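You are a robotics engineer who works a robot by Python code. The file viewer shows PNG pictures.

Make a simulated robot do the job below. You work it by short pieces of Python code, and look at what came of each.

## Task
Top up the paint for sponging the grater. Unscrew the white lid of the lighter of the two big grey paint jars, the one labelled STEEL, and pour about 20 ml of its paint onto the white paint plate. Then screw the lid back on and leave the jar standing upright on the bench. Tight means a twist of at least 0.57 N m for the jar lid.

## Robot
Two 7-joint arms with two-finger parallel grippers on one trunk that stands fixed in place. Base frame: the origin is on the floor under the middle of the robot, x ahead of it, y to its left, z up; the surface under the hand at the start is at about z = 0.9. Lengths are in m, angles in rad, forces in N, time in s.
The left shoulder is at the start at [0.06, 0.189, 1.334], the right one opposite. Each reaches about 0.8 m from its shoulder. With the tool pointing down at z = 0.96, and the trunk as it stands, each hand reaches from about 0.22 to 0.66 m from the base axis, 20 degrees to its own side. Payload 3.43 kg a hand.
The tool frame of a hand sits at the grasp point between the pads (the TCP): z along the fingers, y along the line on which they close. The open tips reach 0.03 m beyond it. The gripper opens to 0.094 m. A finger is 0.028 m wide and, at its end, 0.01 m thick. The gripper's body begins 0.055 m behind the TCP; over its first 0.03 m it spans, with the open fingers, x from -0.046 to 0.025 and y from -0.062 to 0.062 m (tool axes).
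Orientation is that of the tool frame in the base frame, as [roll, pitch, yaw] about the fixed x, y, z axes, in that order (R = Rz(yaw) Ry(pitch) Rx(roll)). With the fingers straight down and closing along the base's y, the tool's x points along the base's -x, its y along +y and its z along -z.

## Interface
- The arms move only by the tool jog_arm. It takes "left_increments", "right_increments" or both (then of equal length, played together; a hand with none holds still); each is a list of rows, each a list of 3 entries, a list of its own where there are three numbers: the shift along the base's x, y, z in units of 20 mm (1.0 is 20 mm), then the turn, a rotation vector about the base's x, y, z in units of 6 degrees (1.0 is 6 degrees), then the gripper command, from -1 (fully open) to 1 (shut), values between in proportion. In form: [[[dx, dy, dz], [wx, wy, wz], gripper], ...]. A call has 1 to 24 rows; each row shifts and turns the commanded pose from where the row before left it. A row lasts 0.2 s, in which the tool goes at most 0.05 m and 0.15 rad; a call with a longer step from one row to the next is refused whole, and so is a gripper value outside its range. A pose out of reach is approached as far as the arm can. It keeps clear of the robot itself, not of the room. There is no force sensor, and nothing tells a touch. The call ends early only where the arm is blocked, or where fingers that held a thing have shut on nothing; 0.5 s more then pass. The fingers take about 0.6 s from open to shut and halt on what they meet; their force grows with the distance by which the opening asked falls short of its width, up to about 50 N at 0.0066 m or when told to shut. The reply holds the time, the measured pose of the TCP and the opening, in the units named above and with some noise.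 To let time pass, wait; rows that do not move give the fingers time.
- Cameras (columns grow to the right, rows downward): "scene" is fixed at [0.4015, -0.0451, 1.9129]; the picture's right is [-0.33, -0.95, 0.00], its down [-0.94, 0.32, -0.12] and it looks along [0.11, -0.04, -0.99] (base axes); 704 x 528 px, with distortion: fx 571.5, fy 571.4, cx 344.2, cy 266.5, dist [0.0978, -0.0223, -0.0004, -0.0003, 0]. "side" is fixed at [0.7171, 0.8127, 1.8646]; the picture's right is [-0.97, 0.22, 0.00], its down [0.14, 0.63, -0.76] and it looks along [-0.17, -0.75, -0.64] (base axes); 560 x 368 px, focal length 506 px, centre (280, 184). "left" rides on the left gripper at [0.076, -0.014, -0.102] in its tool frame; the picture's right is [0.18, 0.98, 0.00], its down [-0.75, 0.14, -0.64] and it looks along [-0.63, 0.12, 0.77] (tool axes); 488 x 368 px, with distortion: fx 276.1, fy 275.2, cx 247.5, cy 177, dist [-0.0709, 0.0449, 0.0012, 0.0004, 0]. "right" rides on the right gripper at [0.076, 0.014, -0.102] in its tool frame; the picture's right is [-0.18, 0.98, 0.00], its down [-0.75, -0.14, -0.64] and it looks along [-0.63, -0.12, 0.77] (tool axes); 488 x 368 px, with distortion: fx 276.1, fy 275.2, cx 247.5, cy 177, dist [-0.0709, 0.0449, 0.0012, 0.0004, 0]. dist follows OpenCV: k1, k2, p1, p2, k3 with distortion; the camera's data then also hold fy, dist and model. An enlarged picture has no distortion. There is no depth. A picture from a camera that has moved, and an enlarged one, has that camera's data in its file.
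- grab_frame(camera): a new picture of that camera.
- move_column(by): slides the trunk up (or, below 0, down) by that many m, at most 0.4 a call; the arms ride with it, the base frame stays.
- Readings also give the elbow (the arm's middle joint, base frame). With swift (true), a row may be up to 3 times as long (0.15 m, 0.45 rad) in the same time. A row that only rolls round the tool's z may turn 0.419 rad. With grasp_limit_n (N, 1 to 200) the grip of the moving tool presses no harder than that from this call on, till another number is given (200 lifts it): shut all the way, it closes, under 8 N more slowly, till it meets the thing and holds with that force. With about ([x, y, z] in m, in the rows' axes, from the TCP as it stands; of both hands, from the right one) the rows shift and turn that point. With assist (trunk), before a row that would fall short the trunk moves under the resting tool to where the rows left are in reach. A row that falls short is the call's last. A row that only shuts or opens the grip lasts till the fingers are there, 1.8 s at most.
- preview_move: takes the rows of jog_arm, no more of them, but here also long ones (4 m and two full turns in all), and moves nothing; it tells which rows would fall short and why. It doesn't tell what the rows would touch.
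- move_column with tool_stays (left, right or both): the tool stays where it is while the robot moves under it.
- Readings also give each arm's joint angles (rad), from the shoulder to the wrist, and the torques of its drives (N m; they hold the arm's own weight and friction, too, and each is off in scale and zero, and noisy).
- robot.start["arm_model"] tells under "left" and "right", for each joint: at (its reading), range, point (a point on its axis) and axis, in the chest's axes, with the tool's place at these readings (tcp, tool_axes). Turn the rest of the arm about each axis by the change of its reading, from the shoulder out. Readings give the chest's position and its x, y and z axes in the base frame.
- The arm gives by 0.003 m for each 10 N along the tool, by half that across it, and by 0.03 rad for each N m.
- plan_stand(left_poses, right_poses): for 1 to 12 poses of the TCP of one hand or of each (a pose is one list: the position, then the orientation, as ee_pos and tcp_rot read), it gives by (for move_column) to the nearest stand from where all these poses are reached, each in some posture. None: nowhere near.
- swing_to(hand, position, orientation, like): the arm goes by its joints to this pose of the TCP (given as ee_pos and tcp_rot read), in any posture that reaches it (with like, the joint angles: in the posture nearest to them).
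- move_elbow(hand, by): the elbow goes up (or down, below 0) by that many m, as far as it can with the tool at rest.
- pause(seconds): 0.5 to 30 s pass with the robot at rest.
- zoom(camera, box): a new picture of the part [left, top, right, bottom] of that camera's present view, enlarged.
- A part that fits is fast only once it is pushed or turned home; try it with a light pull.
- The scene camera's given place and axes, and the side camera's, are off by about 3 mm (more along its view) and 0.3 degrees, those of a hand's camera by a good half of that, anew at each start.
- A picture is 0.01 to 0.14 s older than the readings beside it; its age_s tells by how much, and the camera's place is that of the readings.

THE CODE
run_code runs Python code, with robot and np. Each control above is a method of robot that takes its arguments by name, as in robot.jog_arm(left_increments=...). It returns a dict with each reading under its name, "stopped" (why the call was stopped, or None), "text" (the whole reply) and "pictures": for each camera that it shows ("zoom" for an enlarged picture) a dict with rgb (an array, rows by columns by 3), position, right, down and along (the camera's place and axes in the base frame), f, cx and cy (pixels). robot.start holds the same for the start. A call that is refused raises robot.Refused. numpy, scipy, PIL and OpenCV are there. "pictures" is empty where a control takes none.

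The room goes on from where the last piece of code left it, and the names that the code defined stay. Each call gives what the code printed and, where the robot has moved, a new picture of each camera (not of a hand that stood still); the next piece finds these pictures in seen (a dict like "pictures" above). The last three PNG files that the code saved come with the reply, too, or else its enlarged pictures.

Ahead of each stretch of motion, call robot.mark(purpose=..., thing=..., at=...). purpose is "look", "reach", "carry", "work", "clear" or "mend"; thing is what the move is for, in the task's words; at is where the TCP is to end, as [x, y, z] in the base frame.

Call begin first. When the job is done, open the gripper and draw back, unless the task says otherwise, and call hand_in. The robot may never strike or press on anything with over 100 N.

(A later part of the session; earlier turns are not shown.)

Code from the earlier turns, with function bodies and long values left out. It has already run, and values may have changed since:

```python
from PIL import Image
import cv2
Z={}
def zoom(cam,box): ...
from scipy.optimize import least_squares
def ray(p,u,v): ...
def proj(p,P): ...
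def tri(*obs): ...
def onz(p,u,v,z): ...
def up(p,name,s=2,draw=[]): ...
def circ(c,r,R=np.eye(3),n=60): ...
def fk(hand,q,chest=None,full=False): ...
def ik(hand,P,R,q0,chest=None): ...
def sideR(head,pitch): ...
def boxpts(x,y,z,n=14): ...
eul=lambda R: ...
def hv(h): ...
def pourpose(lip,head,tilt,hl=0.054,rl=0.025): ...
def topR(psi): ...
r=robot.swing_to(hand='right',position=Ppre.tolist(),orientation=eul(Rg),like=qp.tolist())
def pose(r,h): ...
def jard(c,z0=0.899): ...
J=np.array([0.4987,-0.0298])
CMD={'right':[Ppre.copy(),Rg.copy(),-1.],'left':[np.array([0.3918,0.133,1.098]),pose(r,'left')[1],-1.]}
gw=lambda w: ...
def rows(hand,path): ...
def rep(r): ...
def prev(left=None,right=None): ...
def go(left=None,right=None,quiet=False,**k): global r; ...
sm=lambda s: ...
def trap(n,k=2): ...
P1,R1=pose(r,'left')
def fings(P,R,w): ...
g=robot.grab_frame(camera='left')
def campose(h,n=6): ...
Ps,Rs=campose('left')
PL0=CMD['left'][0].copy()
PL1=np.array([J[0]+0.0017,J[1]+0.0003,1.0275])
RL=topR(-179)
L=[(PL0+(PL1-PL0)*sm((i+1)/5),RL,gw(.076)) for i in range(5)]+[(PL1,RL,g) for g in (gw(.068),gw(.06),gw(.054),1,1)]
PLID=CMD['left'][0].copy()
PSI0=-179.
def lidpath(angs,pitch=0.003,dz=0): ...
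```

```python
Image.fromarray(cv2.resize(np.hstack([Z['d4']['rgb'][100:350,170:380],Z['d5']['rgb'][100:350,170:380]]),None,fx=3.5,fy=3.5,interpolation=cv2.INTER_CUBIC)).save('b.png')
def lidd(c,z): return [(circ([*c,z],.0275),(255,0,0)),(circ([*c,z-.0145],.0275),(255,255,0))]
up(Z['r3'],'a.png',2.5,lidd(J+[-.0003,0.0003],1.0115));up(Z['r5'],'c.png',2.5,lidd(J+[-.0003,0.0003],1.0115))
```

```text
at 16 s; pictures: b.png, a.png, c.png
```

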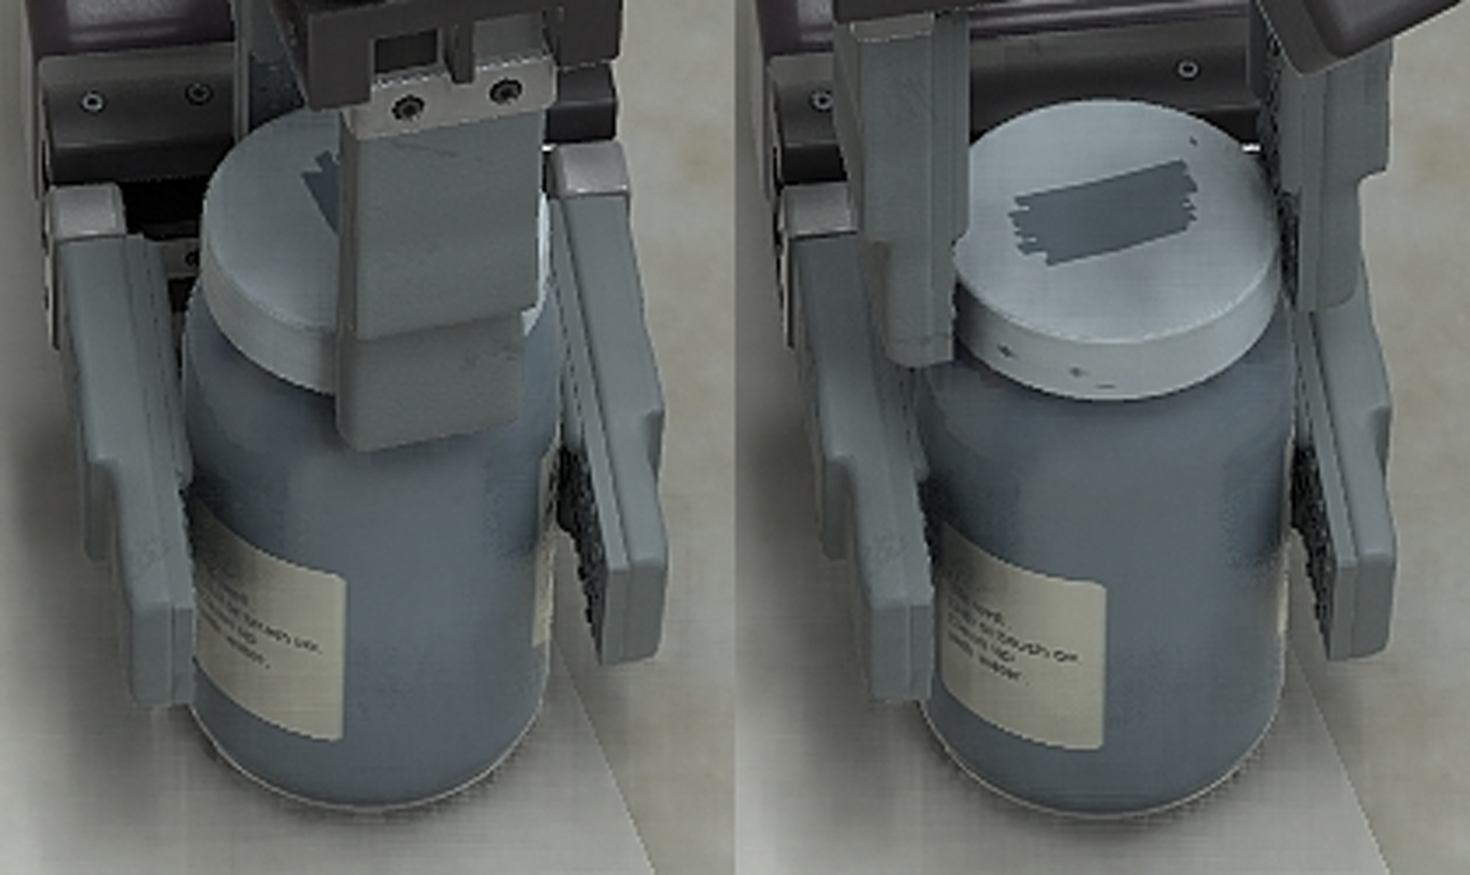

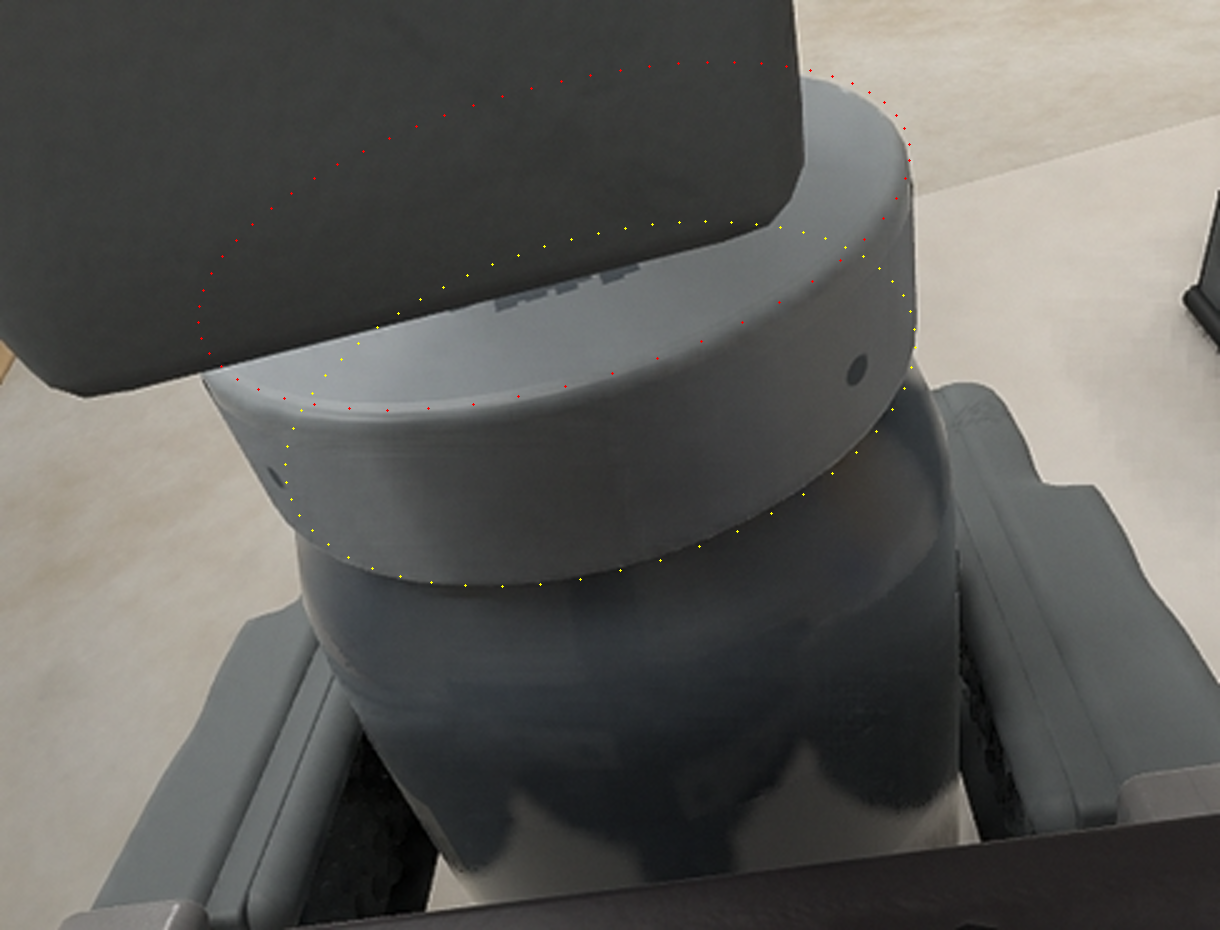

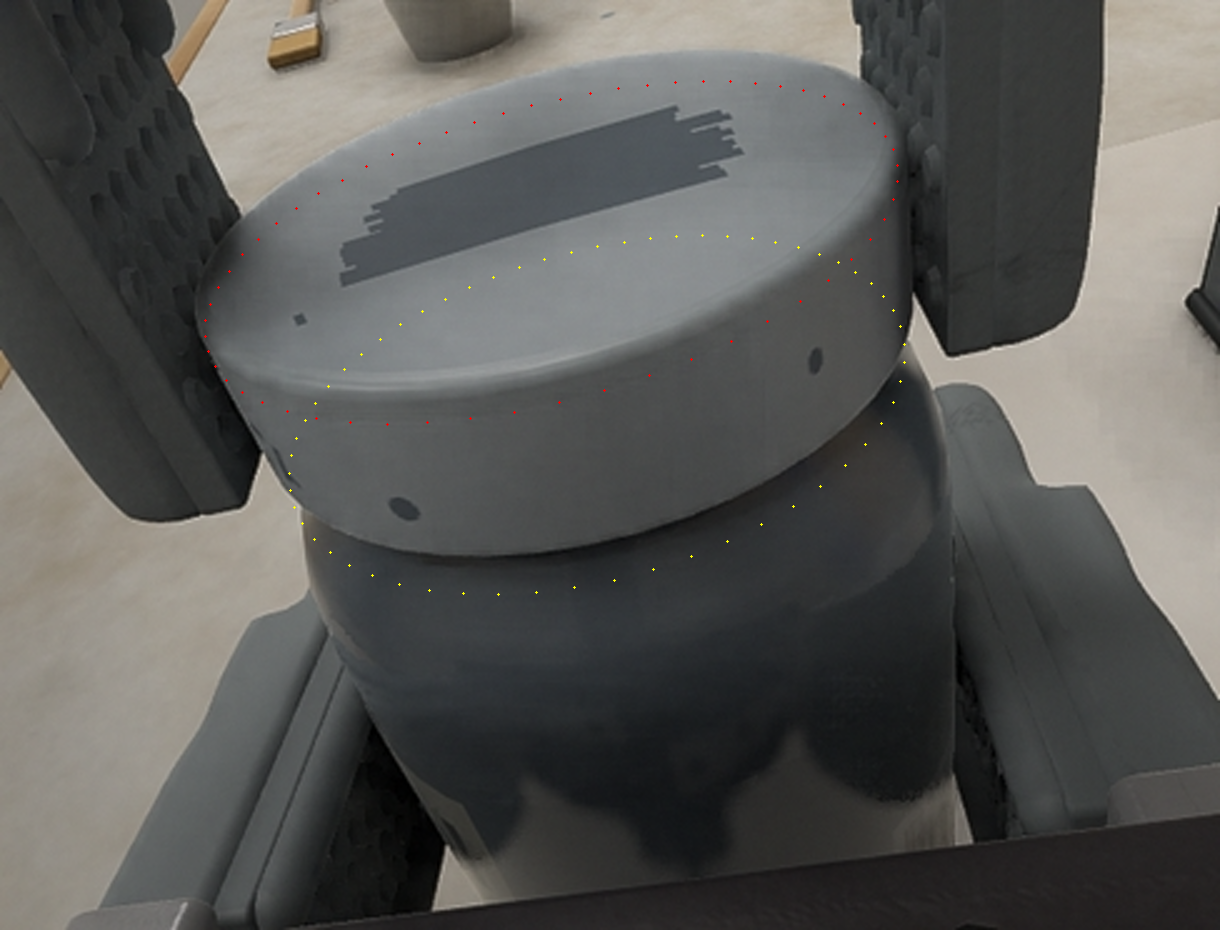

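```python
L=lidpath([97,115,135,155,175,195,215,235,255,275,293,308,318],pitch=0.0042)
if 'every row' in prev(L):
    go(L)
    Z['l6']=zoom('left',[130,50,370,230]);Z['d6']=zoom('side',[235,185,345,270]);Z['r6']=zoom('right',[80,0,380,230])
```

```text
every row is in reach
t 19.5 stopped None chest [0.004, -0.0004, 1.253]
left [ 0.4995 -0.0286  1.0308] err mm [-0.9  0.9 -0.4] rot deg [ 0.23 -0.05  0.21] w 0.0539 
   q [-0.463, 0.86, 0.175, 1.339, -0.007, 0.766, 2.897] tq [0.22, -10.0, -10.84, -5.82, 0.22, -0.27, -0.12]
right [ 0.499  -0.0234  0.9556] err mm [-0.3  0.5  0.4] rot deg [0.18 0.15 0.13] w 0.0629 
   q [0.087, 1.236, 0.625, 0.929, -1.604, -1.436, -2.786] tq [-0.71, -17.25, -6.85, -1.31, 0.54, -0.89, -0.05]
left [130, 50, 370, 230] 548.4 238.9 262.3 (372, 488, 3)
side [235, 185, 345, 270] 2188.7 236.7 -4.3 (368, 560, 3)
right [80, 0, 380, 230] 432.7 272.5 287.2 (372, 488, 3)
at 19 s; pictures: scene, left, side, 059_zoom.png, 060_zoom.png, 061_zoom.png
```

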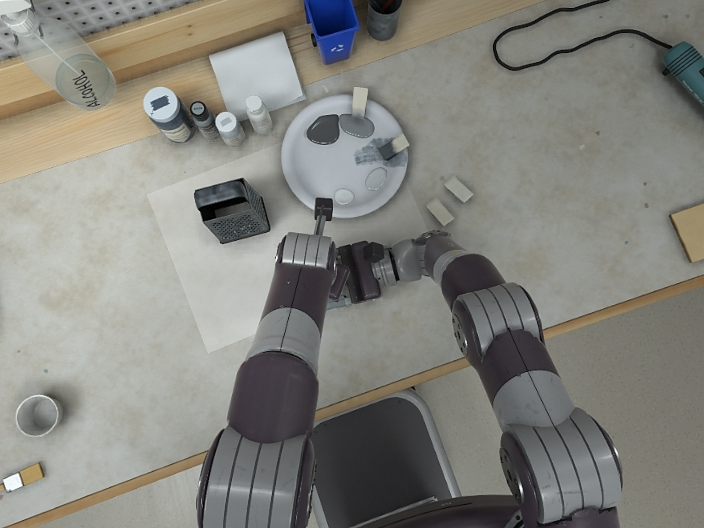

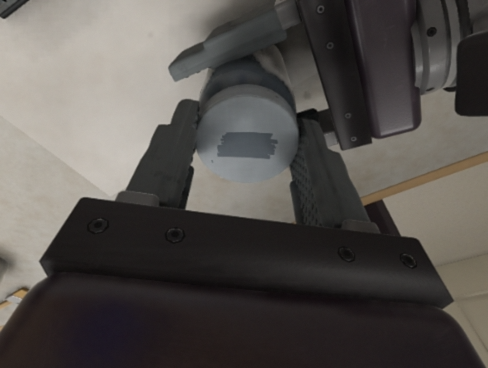

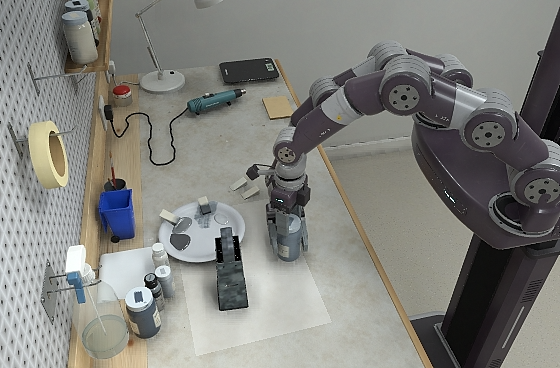

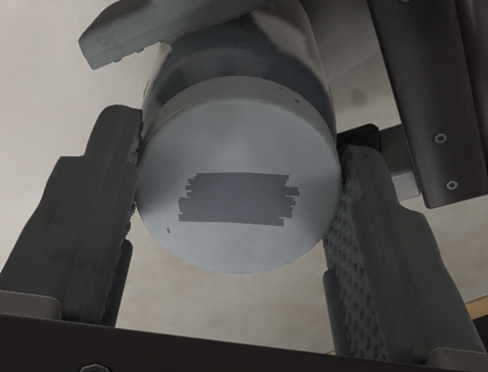

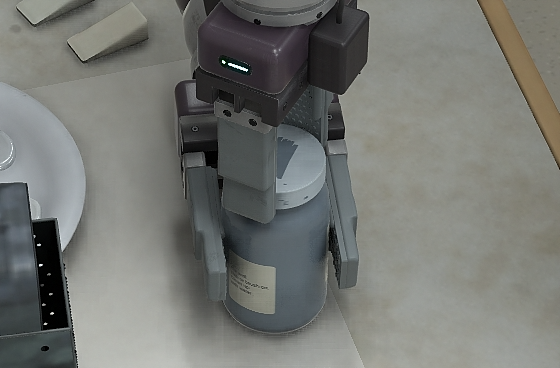

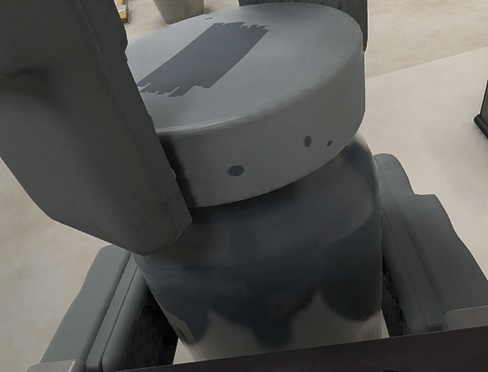

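```python
r_un=r;OFF={h:[c.copy() if hasattr(c,'copy') else c for c in CMD[h]] for h in CMD}
P0,R0,_=CMD['left']
go([(P0+[0,0,d],R0,1) for d in (.002,.004)])
Z['d7']=zoom('side',[235,185,345,270]);Z['r7']=zoom('right',[80,0,380,230])
```

```text
t 20.1 stopped None chest [0.0039, -0.0004, 1.253]
left [ 0.4997 -0.0282  1.0357] err mm [-0.7  1.3  0.5] rot deg [ 0.15 -0.05 -0.02] w 0.0539 
   q [-0.463, 0.855, 0.171, 1.34, -0.005, 0.771, 2.892] tq [1.23, -9.45, -11.32, -6.35, 0.04, -0.02, -0.13]
right [ 0.499  -0.023   0.9556] err mm [-0.3  0.9  0.4] rot deg [0.12 0.14 0.08] w 0.0629 
   q [0.087, 1.234, 0.625, 0.929, -1.604, -1.433, -2.786] tq [-0.28, -16.5, -6.74, -1.32, 0.62, -0.93, -0.01]
side [235, 185, 345, 270] 2188.7 236.7 -4.3 (368, 560, 3)
right [80, 0, 380, 230] 432.7 272.5 287.2 (372, 488, 3)
at 20 s; pictures: scene, left, side, 064_zoom.png, 065_zoom.png
```

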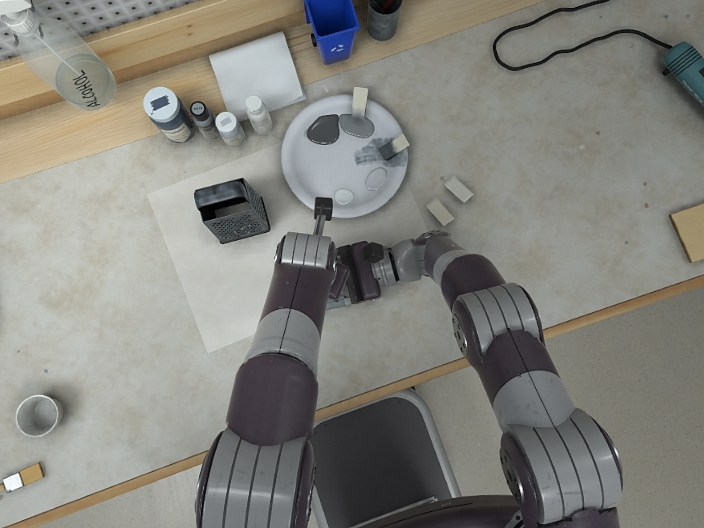

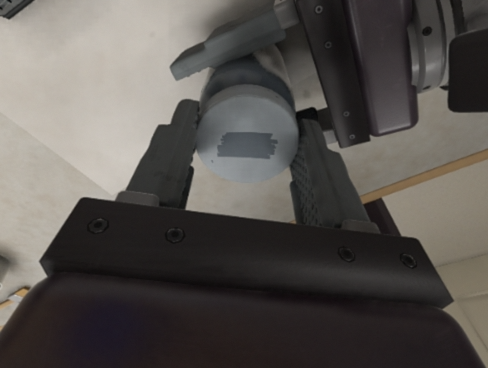

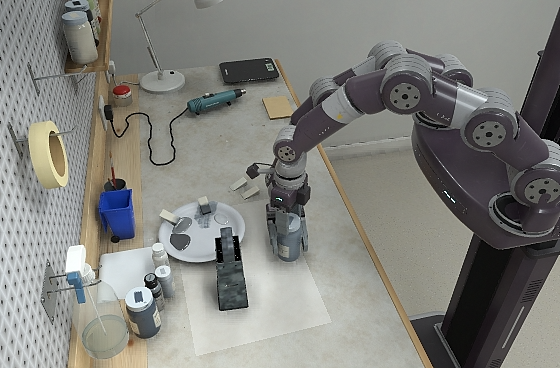

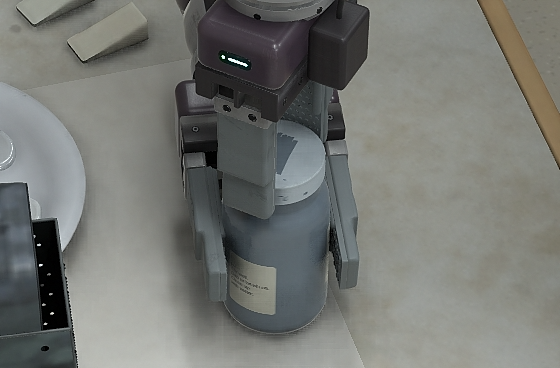

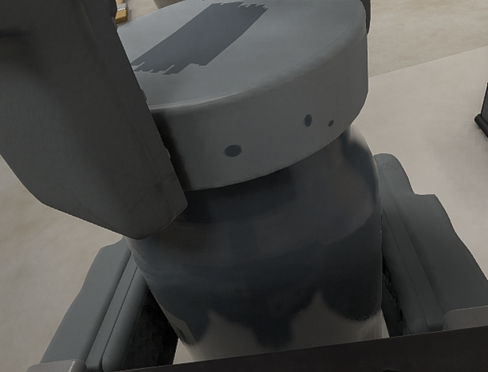

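```python
P0,R0,_=CMD['left'];PA=np.array([0.435,0.075,1.062])
N=11
L=[(P0+(PA-P0)*np.array([sm((i-2)/8),sm((i-2)/8),sm((i+1)/5)]),R0,1) for i in range(N)]
print([p[0].round(3) for p in L])
t=prev(L)
```

```text
[array([ 0.5  , -0.03 ,  1.038]), array([ 0.5  , -0.03 ,  1.045]), array([ 0.5  , -0.03 ,  1.053]), array([ 0.498, -0.025,  1.059]), array([ 0.49 , -0.013,  1.062]), array([0.48 , 0.004, 1.062]), array([0.468, 0.023, 1.062]), array([0.456, 0.042, 1.062]), array([0.445, 0.059, 1.062]), array([0.438, 0.071, 1.062]), array([0.435, 0.075, 1.062])]
every row is in reach
at 20 s; pictures: scene, side
```

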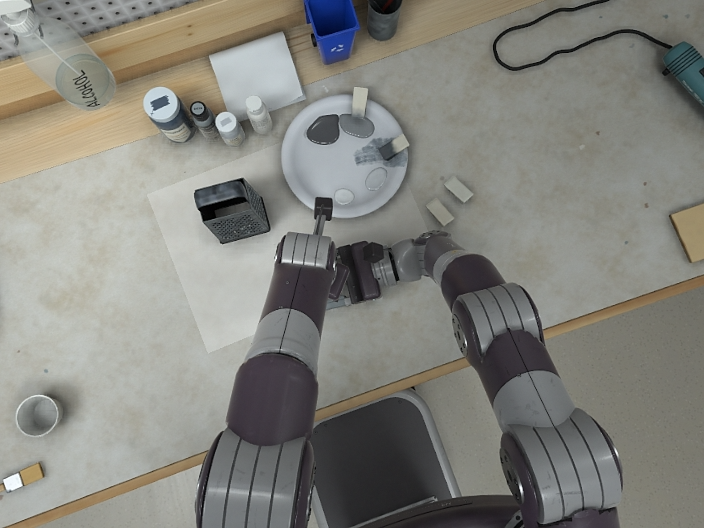

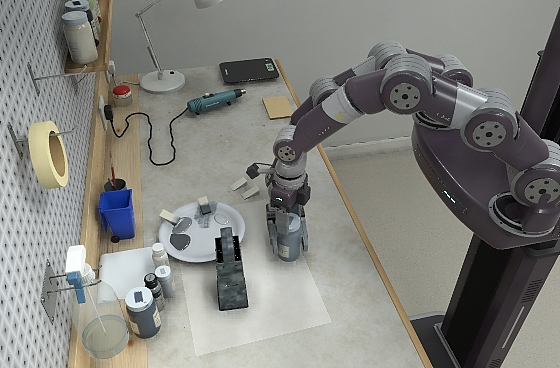

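```python
robot.mark(purpose='carry',thing='white lid',at=PA.tolist())
go(L)
Z['s8']=zoom('scene',[262,240,378,327]);Z['d8']=zoom('side',[244,206,336,267]);Z['r8']=zoom('right',[80,0,380,230])
r8=r
up(Z['s8'],'a.png',1.8);up(Z['d8'],'b.png',2.5);up(Z['r8'],'c.png',2.5)
```

```text
t 22.7 stopped None chest [0.0036, -0.0, 1.253]
left [0.4333 0.076  1.0618] err mm [-1.7  1.  -0.2] rot deg [ 0.17  0.23 -0.2 ] w 0.0539 
   q [-0.295, 0.494, 0.314, 1.766, -0.005, 0.571, 2.724] tq [1.34, -6.84, -10.2, -4.88, 0.0, 0.07, -0.09]
right [ 0.499  -0.0227  0.9556] err mm [-0.3  1.2  0.4] rot deg [0.06 0.12 0.02] w 0.0629 
   q [0.087, 1.236, 0.625, 0.929, -1.604, -1.433, -2.784] tq [-0.31, -17.09, -6.71, -1.27, 0.58, -0.92, -0.01]
scene [262, 240, 378, 327] 3450.0 497.5 160.0 (525, 704, 3)
side [244, 206, 336, 267] 3049.8 219.7 -132.7 (368, 560, 3)
right [80, 0, 380, 230] 432.7 272.5 287.2 (372, 488, 3)
at 23 s; pictures: scene, left, side, a.png, b.png, c.png
```

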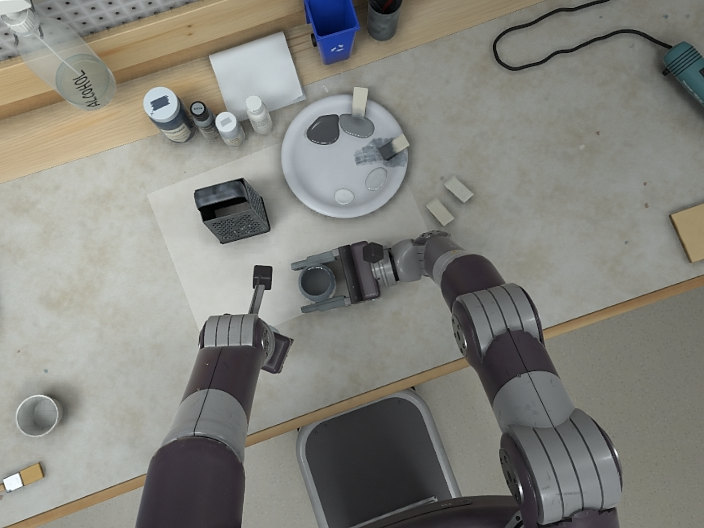

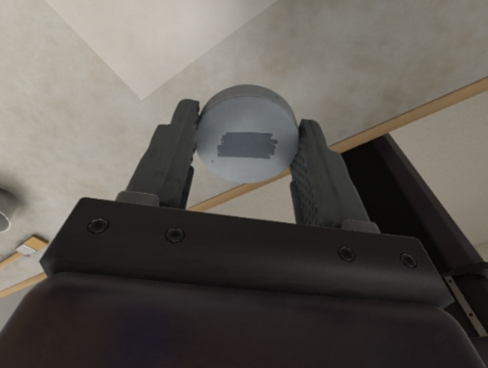

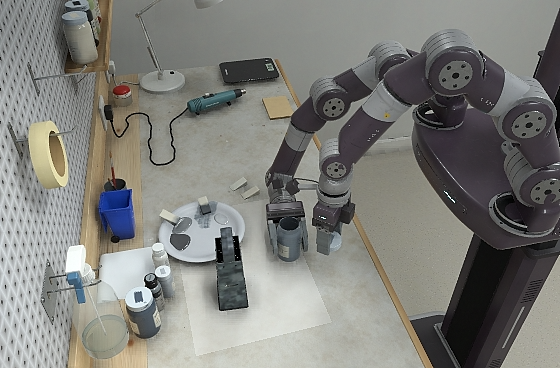

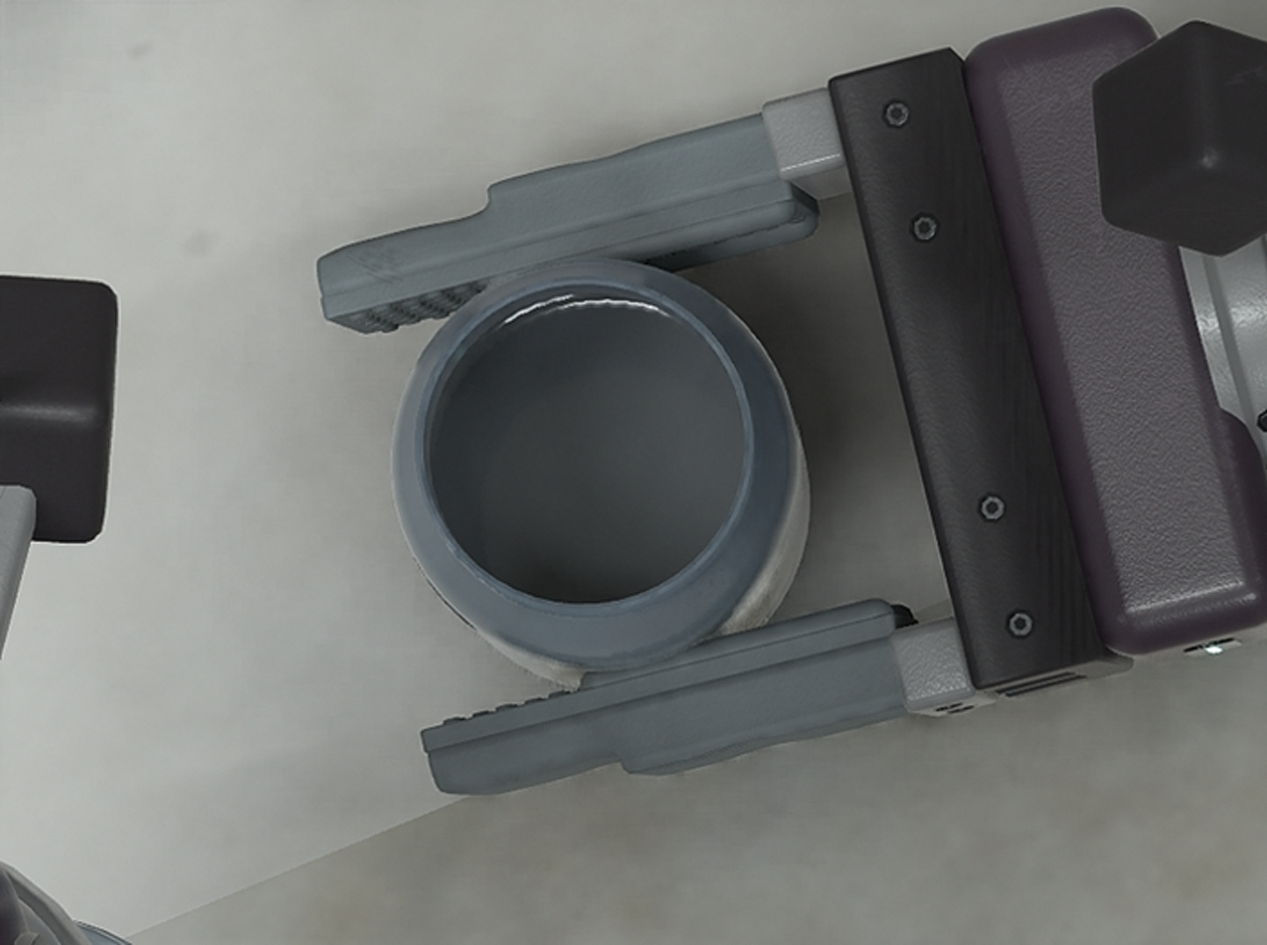

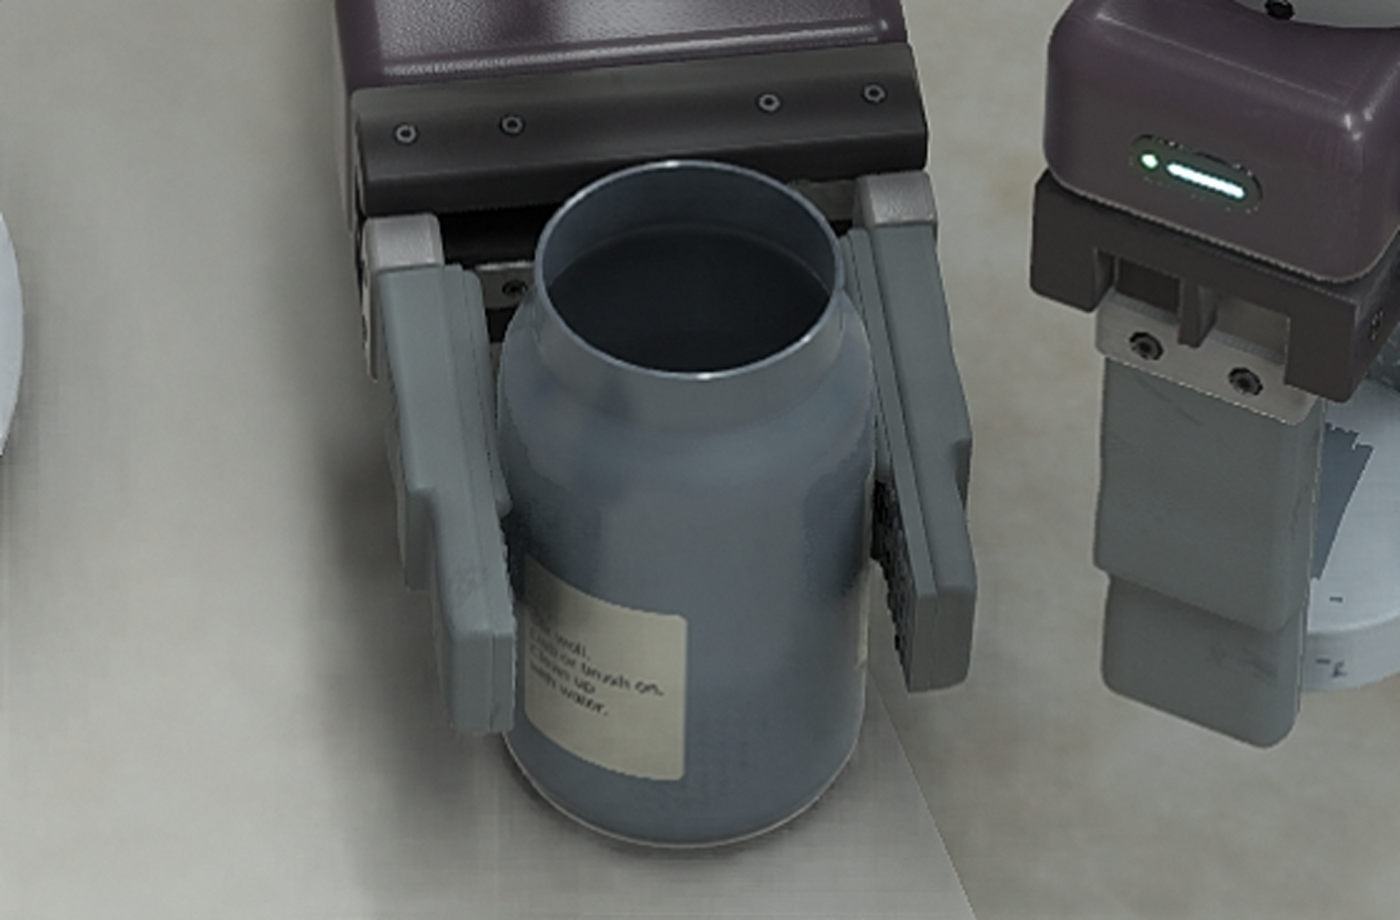

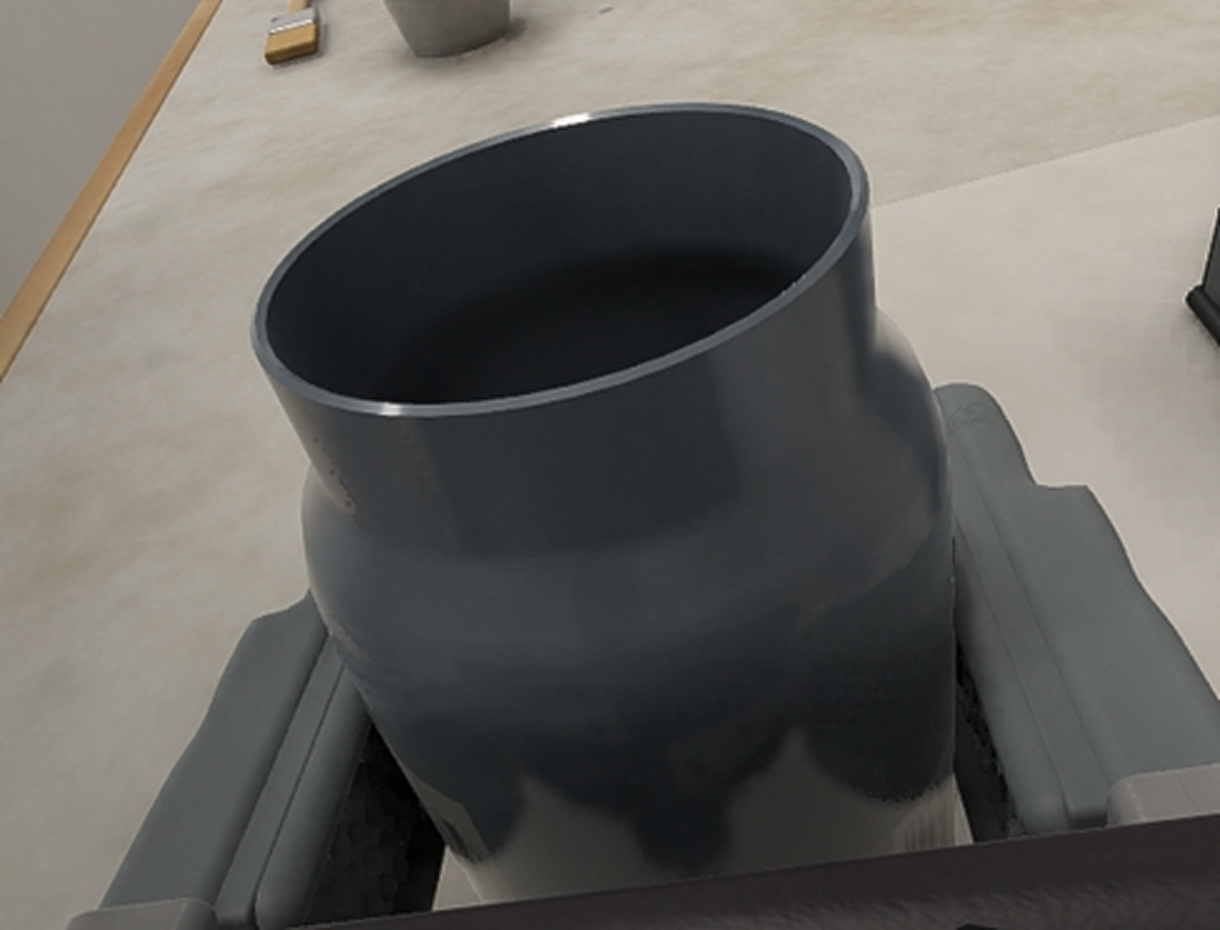

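```python
def enh(p,box,s,name,lo=0,hi=140,gam=0.8):
    im=p['rgb'][box[1]:box[3],box[0]:box[2]].astype(np.float32)
    im=cv2.resize(im,None,fx=s,fy=s,interpolation=cv2.INTER_CUBIC)
    im=(np.clip((im-lo)/(hi-lo),0,1)**gam*255).astype(np.uint8);Image.fromarray(im).save(name)
enh(Z['s8'],[205,130,465,390],4.5,'a.png',20,140)
enh(Z['d8'],[190,50,360,200],7,'b.png',10,90)
def fitc(p,pts,x0,free,R=np.eye(3)):
    # x0=[x,y,z,r]; fit circle in plane with normal R[:,2]
    x0=np.array(x0,float);rs=[ray(p,*q) for q in pts]
    def f(v):
        x=x0.copy();x[free]=v;q=proj(p,circ(x[:3],x[3],R,1440))
        out=[]
        for a in pts:
            i=np.argmin(((q-a)**2).sum(1));t=q[(i+1)%1440]-q[i-1];t/=np.linalg.norm(t);d=np.array(a)-q[i];out.append(t[0]*d[1]-t[1]*d[0])
        return out
    s=least_squares(f,x0[free],x_scale=0.001,diff_step=None);x=x0.copy();x[free]=s.x;return x,np.abs(s.fun).max().round(2)
un=lambda L,s,o=(0,0):[((a+.5)/s-.5+o[0],(b+.5)/s-.5+o[1]) for a,b in L]
ro=un([(251,335),(275,381),(340,411),(420,417),(520,405),(640,376),(760,319),(840,254),(869,190),(840,138),(770,109),(690,102),(570,116),(450,149),(340,209),(275,276)],2.5)
ri=un([(265,330),(300,380),(400,403),(520,393),(640,363),(760,307),(830,245),(851,192),(820,141),(690,110),(570,125),(450,157),(340,219)],2.5)
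so=un([(422,440),(586,281),(753,445),(590,609)],1.8)
do=un([(535,268),(844,270),(682,159),(700,380)],2.5)
print(fitc(Z['s8'],so,[*J,1.009,.024],[0,1,3]),fitc(Z['d8'],do,[*J,1.009,.024],[0,1,3]))
for rr in (.024,.0245,.025): print(fitc(Z['r8'],ro,[*J,1.009,rr],[0,1,2]))
x,_=fitc(Z['r8'],ro,[*J,1.009,.0245],[0,1,2]);print(fitc(Z['r8'],ri,x,[2,3]))
```

```text
(array([ 0.4986, -0.0309,  1.009 ,  0.0241]), np.float64(0.23)) (array([ 0.5019, -0.0274,  1.009 ,  0.0247]), np.float64(0.48))
(array([ 0.4989, -0.0316,  1.0108,  0.024 ]), np.float64(2.05))
(array([ 0.4988, -0.0298,  1.0101,  0.0245]), np.float64(2.05))
(array([ 0.4987, -0.028 ,  1.0094,  0.025 ]), np.float64(2.05))
(array([ 0.4988, -0.0298,  1.0101,  0.0232]), np.float64(1.08))
at 23 s; pictures: a.png, b.png
```

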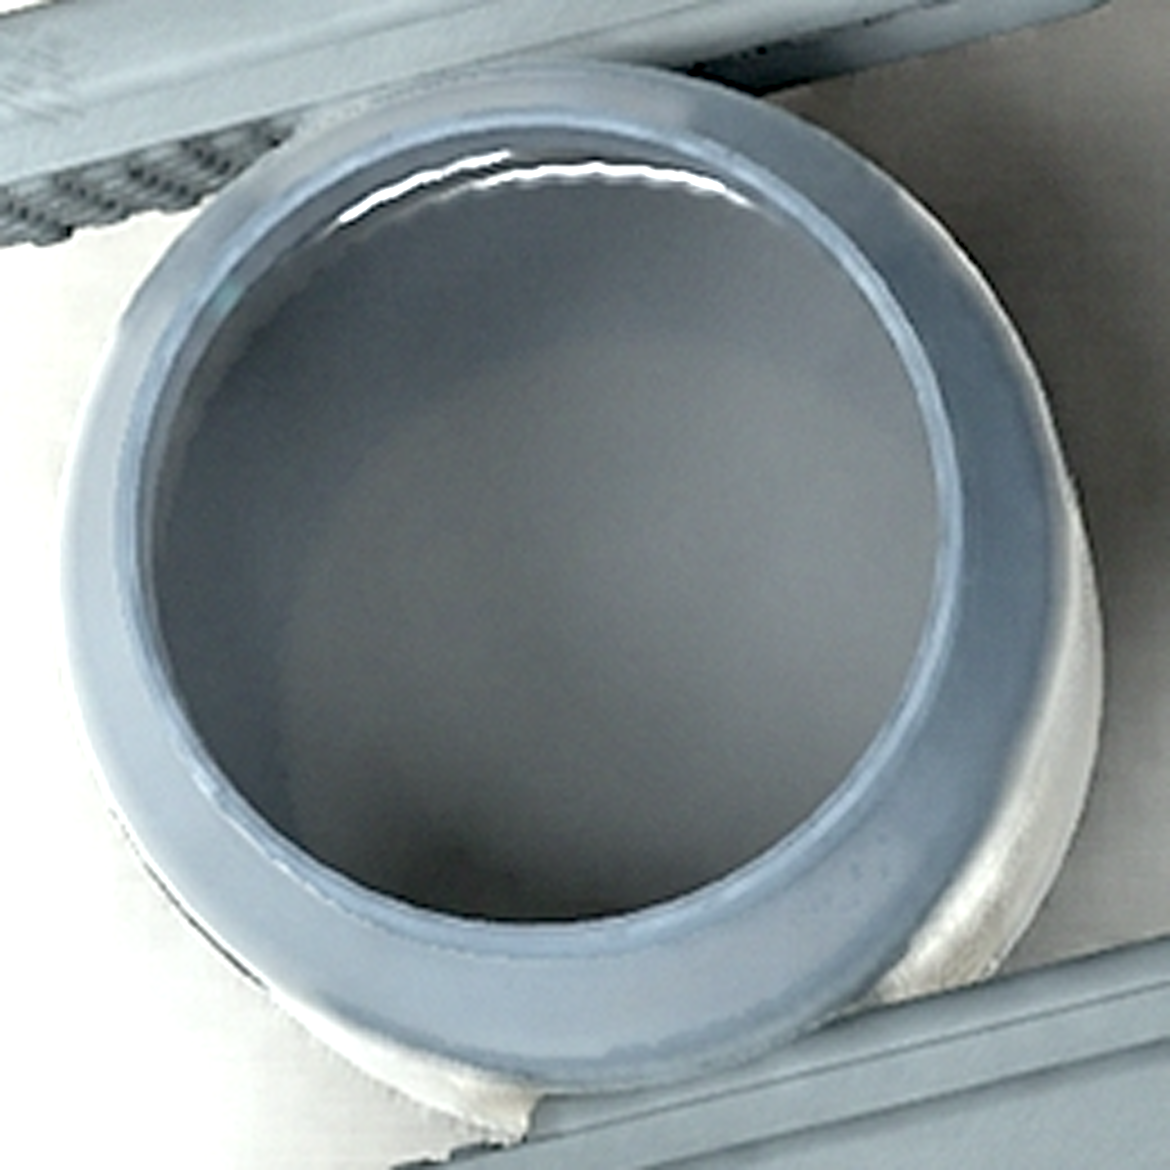

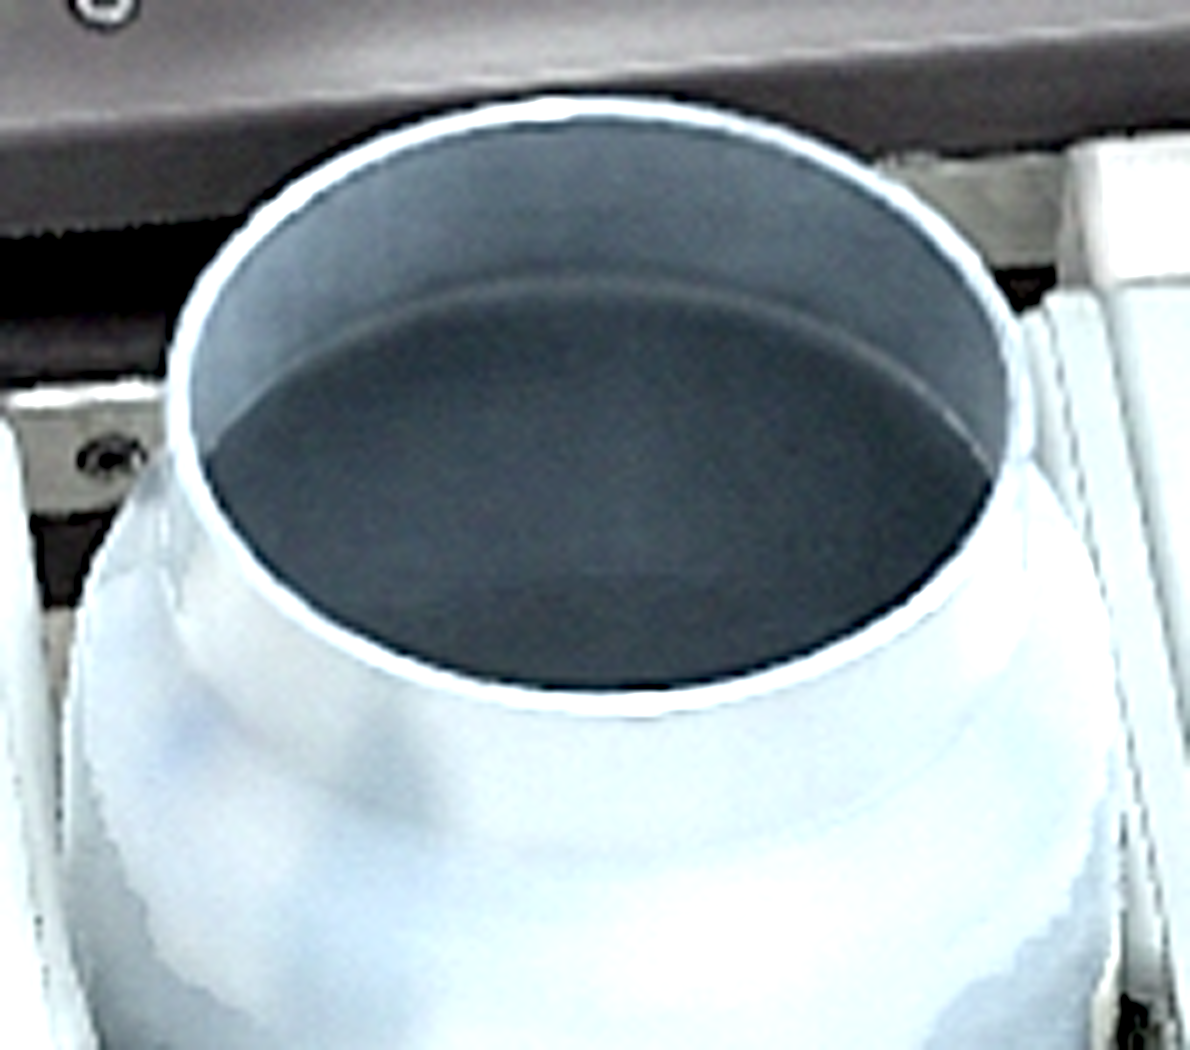

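```python
def avgz(cam,box,n=8):
    zs=[robot.zoom(camera=cam,box=box)['pictures']['zoom'] for i in range(n)]
    z=dict(zs[0]);A=np.array([q['rgb'] for q in zs],np.float32);z['rgb']=A.mean(0);print('noise',A.std(0).mean());return z
Z['d8a']=avgz('side',[244,206,336,267],8)
z=dict(Z['d8a']);z['rgb']=cv2.GaussianBlur(z['rgb'],(0,0),0.7)
enh(z,[190,50,360,200],7,'b.png',15,40,1)
men=un([(410,205),(470,184),(530,173),(600,169),(660,175),(720,189),(765,208)],4.5,(205,130))
for rr in (.028,.0285,.029,.0295): print(fitc(Z['s8'],men,[.4986,-.0309,.95,rr],[2]))
print(fitc(Z['s8'],men,[.4986,-.0309,.95,rr],[2,3]))
for rr in (.029,.0295): print(fitc(Z['d8'],un([(610,572)],7,(190,50)),[.5019,-.0274,.96,rr],[2]))
print(fitc(Z['d8'],un([(600,285),(340,345),(880,368)],7,(190,50)),[.5019,-.0274,.995,.0232],[2]))
```

```text
noise 0.70055914
(array([ 0.4986, -0.0309,  0.9514,  0.028 ]), np.float64(1.22))
(array([ 0.4986, -0.0309,  0.9471,  0.0285]), np.float64(1.56))
(array([ 0.4986, -0.0309,  0.9429,  0.029 ]), np.float64(1.88))
(array([ 0.4986, -0.0309,  0.9387,  0.0295]), np.float64(2.19))
(array([ 0.4986, -0.0309,  0.9645,  0.0265]), np.float64(0.2))
(array([ 0.5019, -0.0274,  0.9662,  0.029 ]), np.float64(0.0))
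(array([ 0.5019, -0.0274,  0.9657,  0.0295]), np.float64(0.0))
(array([ 0.5019, -0.0274,  0.9957,  0.0232]), np.float64(0.38))
at 23 s; pictures: b.png
```

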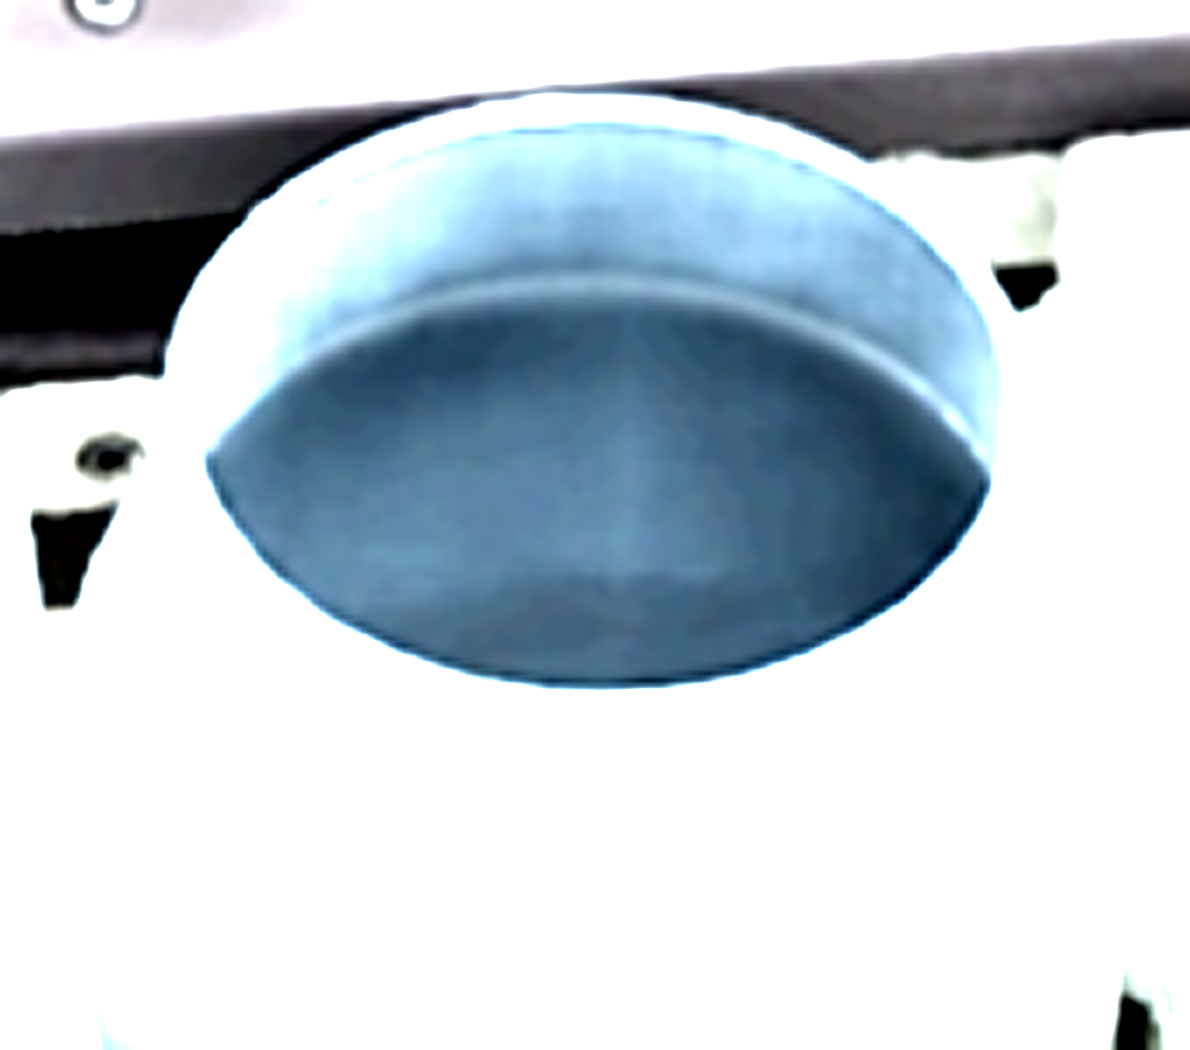

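```python
P8,R8=pose(r8,'right');RIM=np.array([0.4988,-0.0298,1.0101])
# silhouette rays -> radius bound against depth
sil=un([(313,462),(304,490),(302,520),(306,560),(315,600),(330,637),(877,306),(900,330),(920,360),(935,395),(945,440),(950,500),(953,600),(954,760),(370,720),(440,850)],2.5)
ds=np.arange(10,50,1.5)/1000;prof=[]
for d in ds:
    v=[np.linalg.norm(onz(Z['r8'],*q,RIM[2]-d)[:2]-RIM[:2]) for q in sil]
    prof.append((min(v[:6]+v[14:]),min(v[6:14])))
print(np.c_[ds,prof]*1000)
print('grater corner',onz(Z['sg'],572,385,.9),onz(Z['sg'],527,203,.9),'free',onz(Z['sp'],262,325,.902))
```

```text
[[10.     24.4131 24.5967]
 [11.5    24.6132 24.8582]
 [13.     25.2052 25.4197]
 [14.5    26.1017 26.2619]
 [16.     27.1553 27.3591]
 [17.5    28.2434 28.3833]
 [19.     28.9166 29.011 ]
 [20.5    29.3019 29.4432]
 [22.     29.7572 29.8116]
 [23.5    30.051  29.9286]
 [25.     30.1942 30.2152]
 [26.5    30.2952 30.2101]
 [28.     30.6323 30.1921]
 [29.5    31.0281 30.2293]
 [31.     31.1006 30.4647]
 [32.5    30.9743 30.7371]
 [34.     30.861  31.1161]
 [35.5    30.8462 30.7709]
 [37.     31.0247 30.608 ]
 [38.5    31.236  30.3982]
 [40.     31.5103 30.4015]
 [41.5    31.9766 30.4631]
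 [43.     32.4353 30.5367]
 [44.5    32.9803 30.7878]
 [46.     32.5983 31.1088]
 [47.5    32.321  31.4193]
 [49.     32.0975 31.9039]]
grater corner [0.6241 0.0183 0.9   ] [0.6863 0.0134 0.9   ] free [ 0.6952 -0.1101  0.902 ]
at 23 s; pictures: none, as the robot has not moved
```

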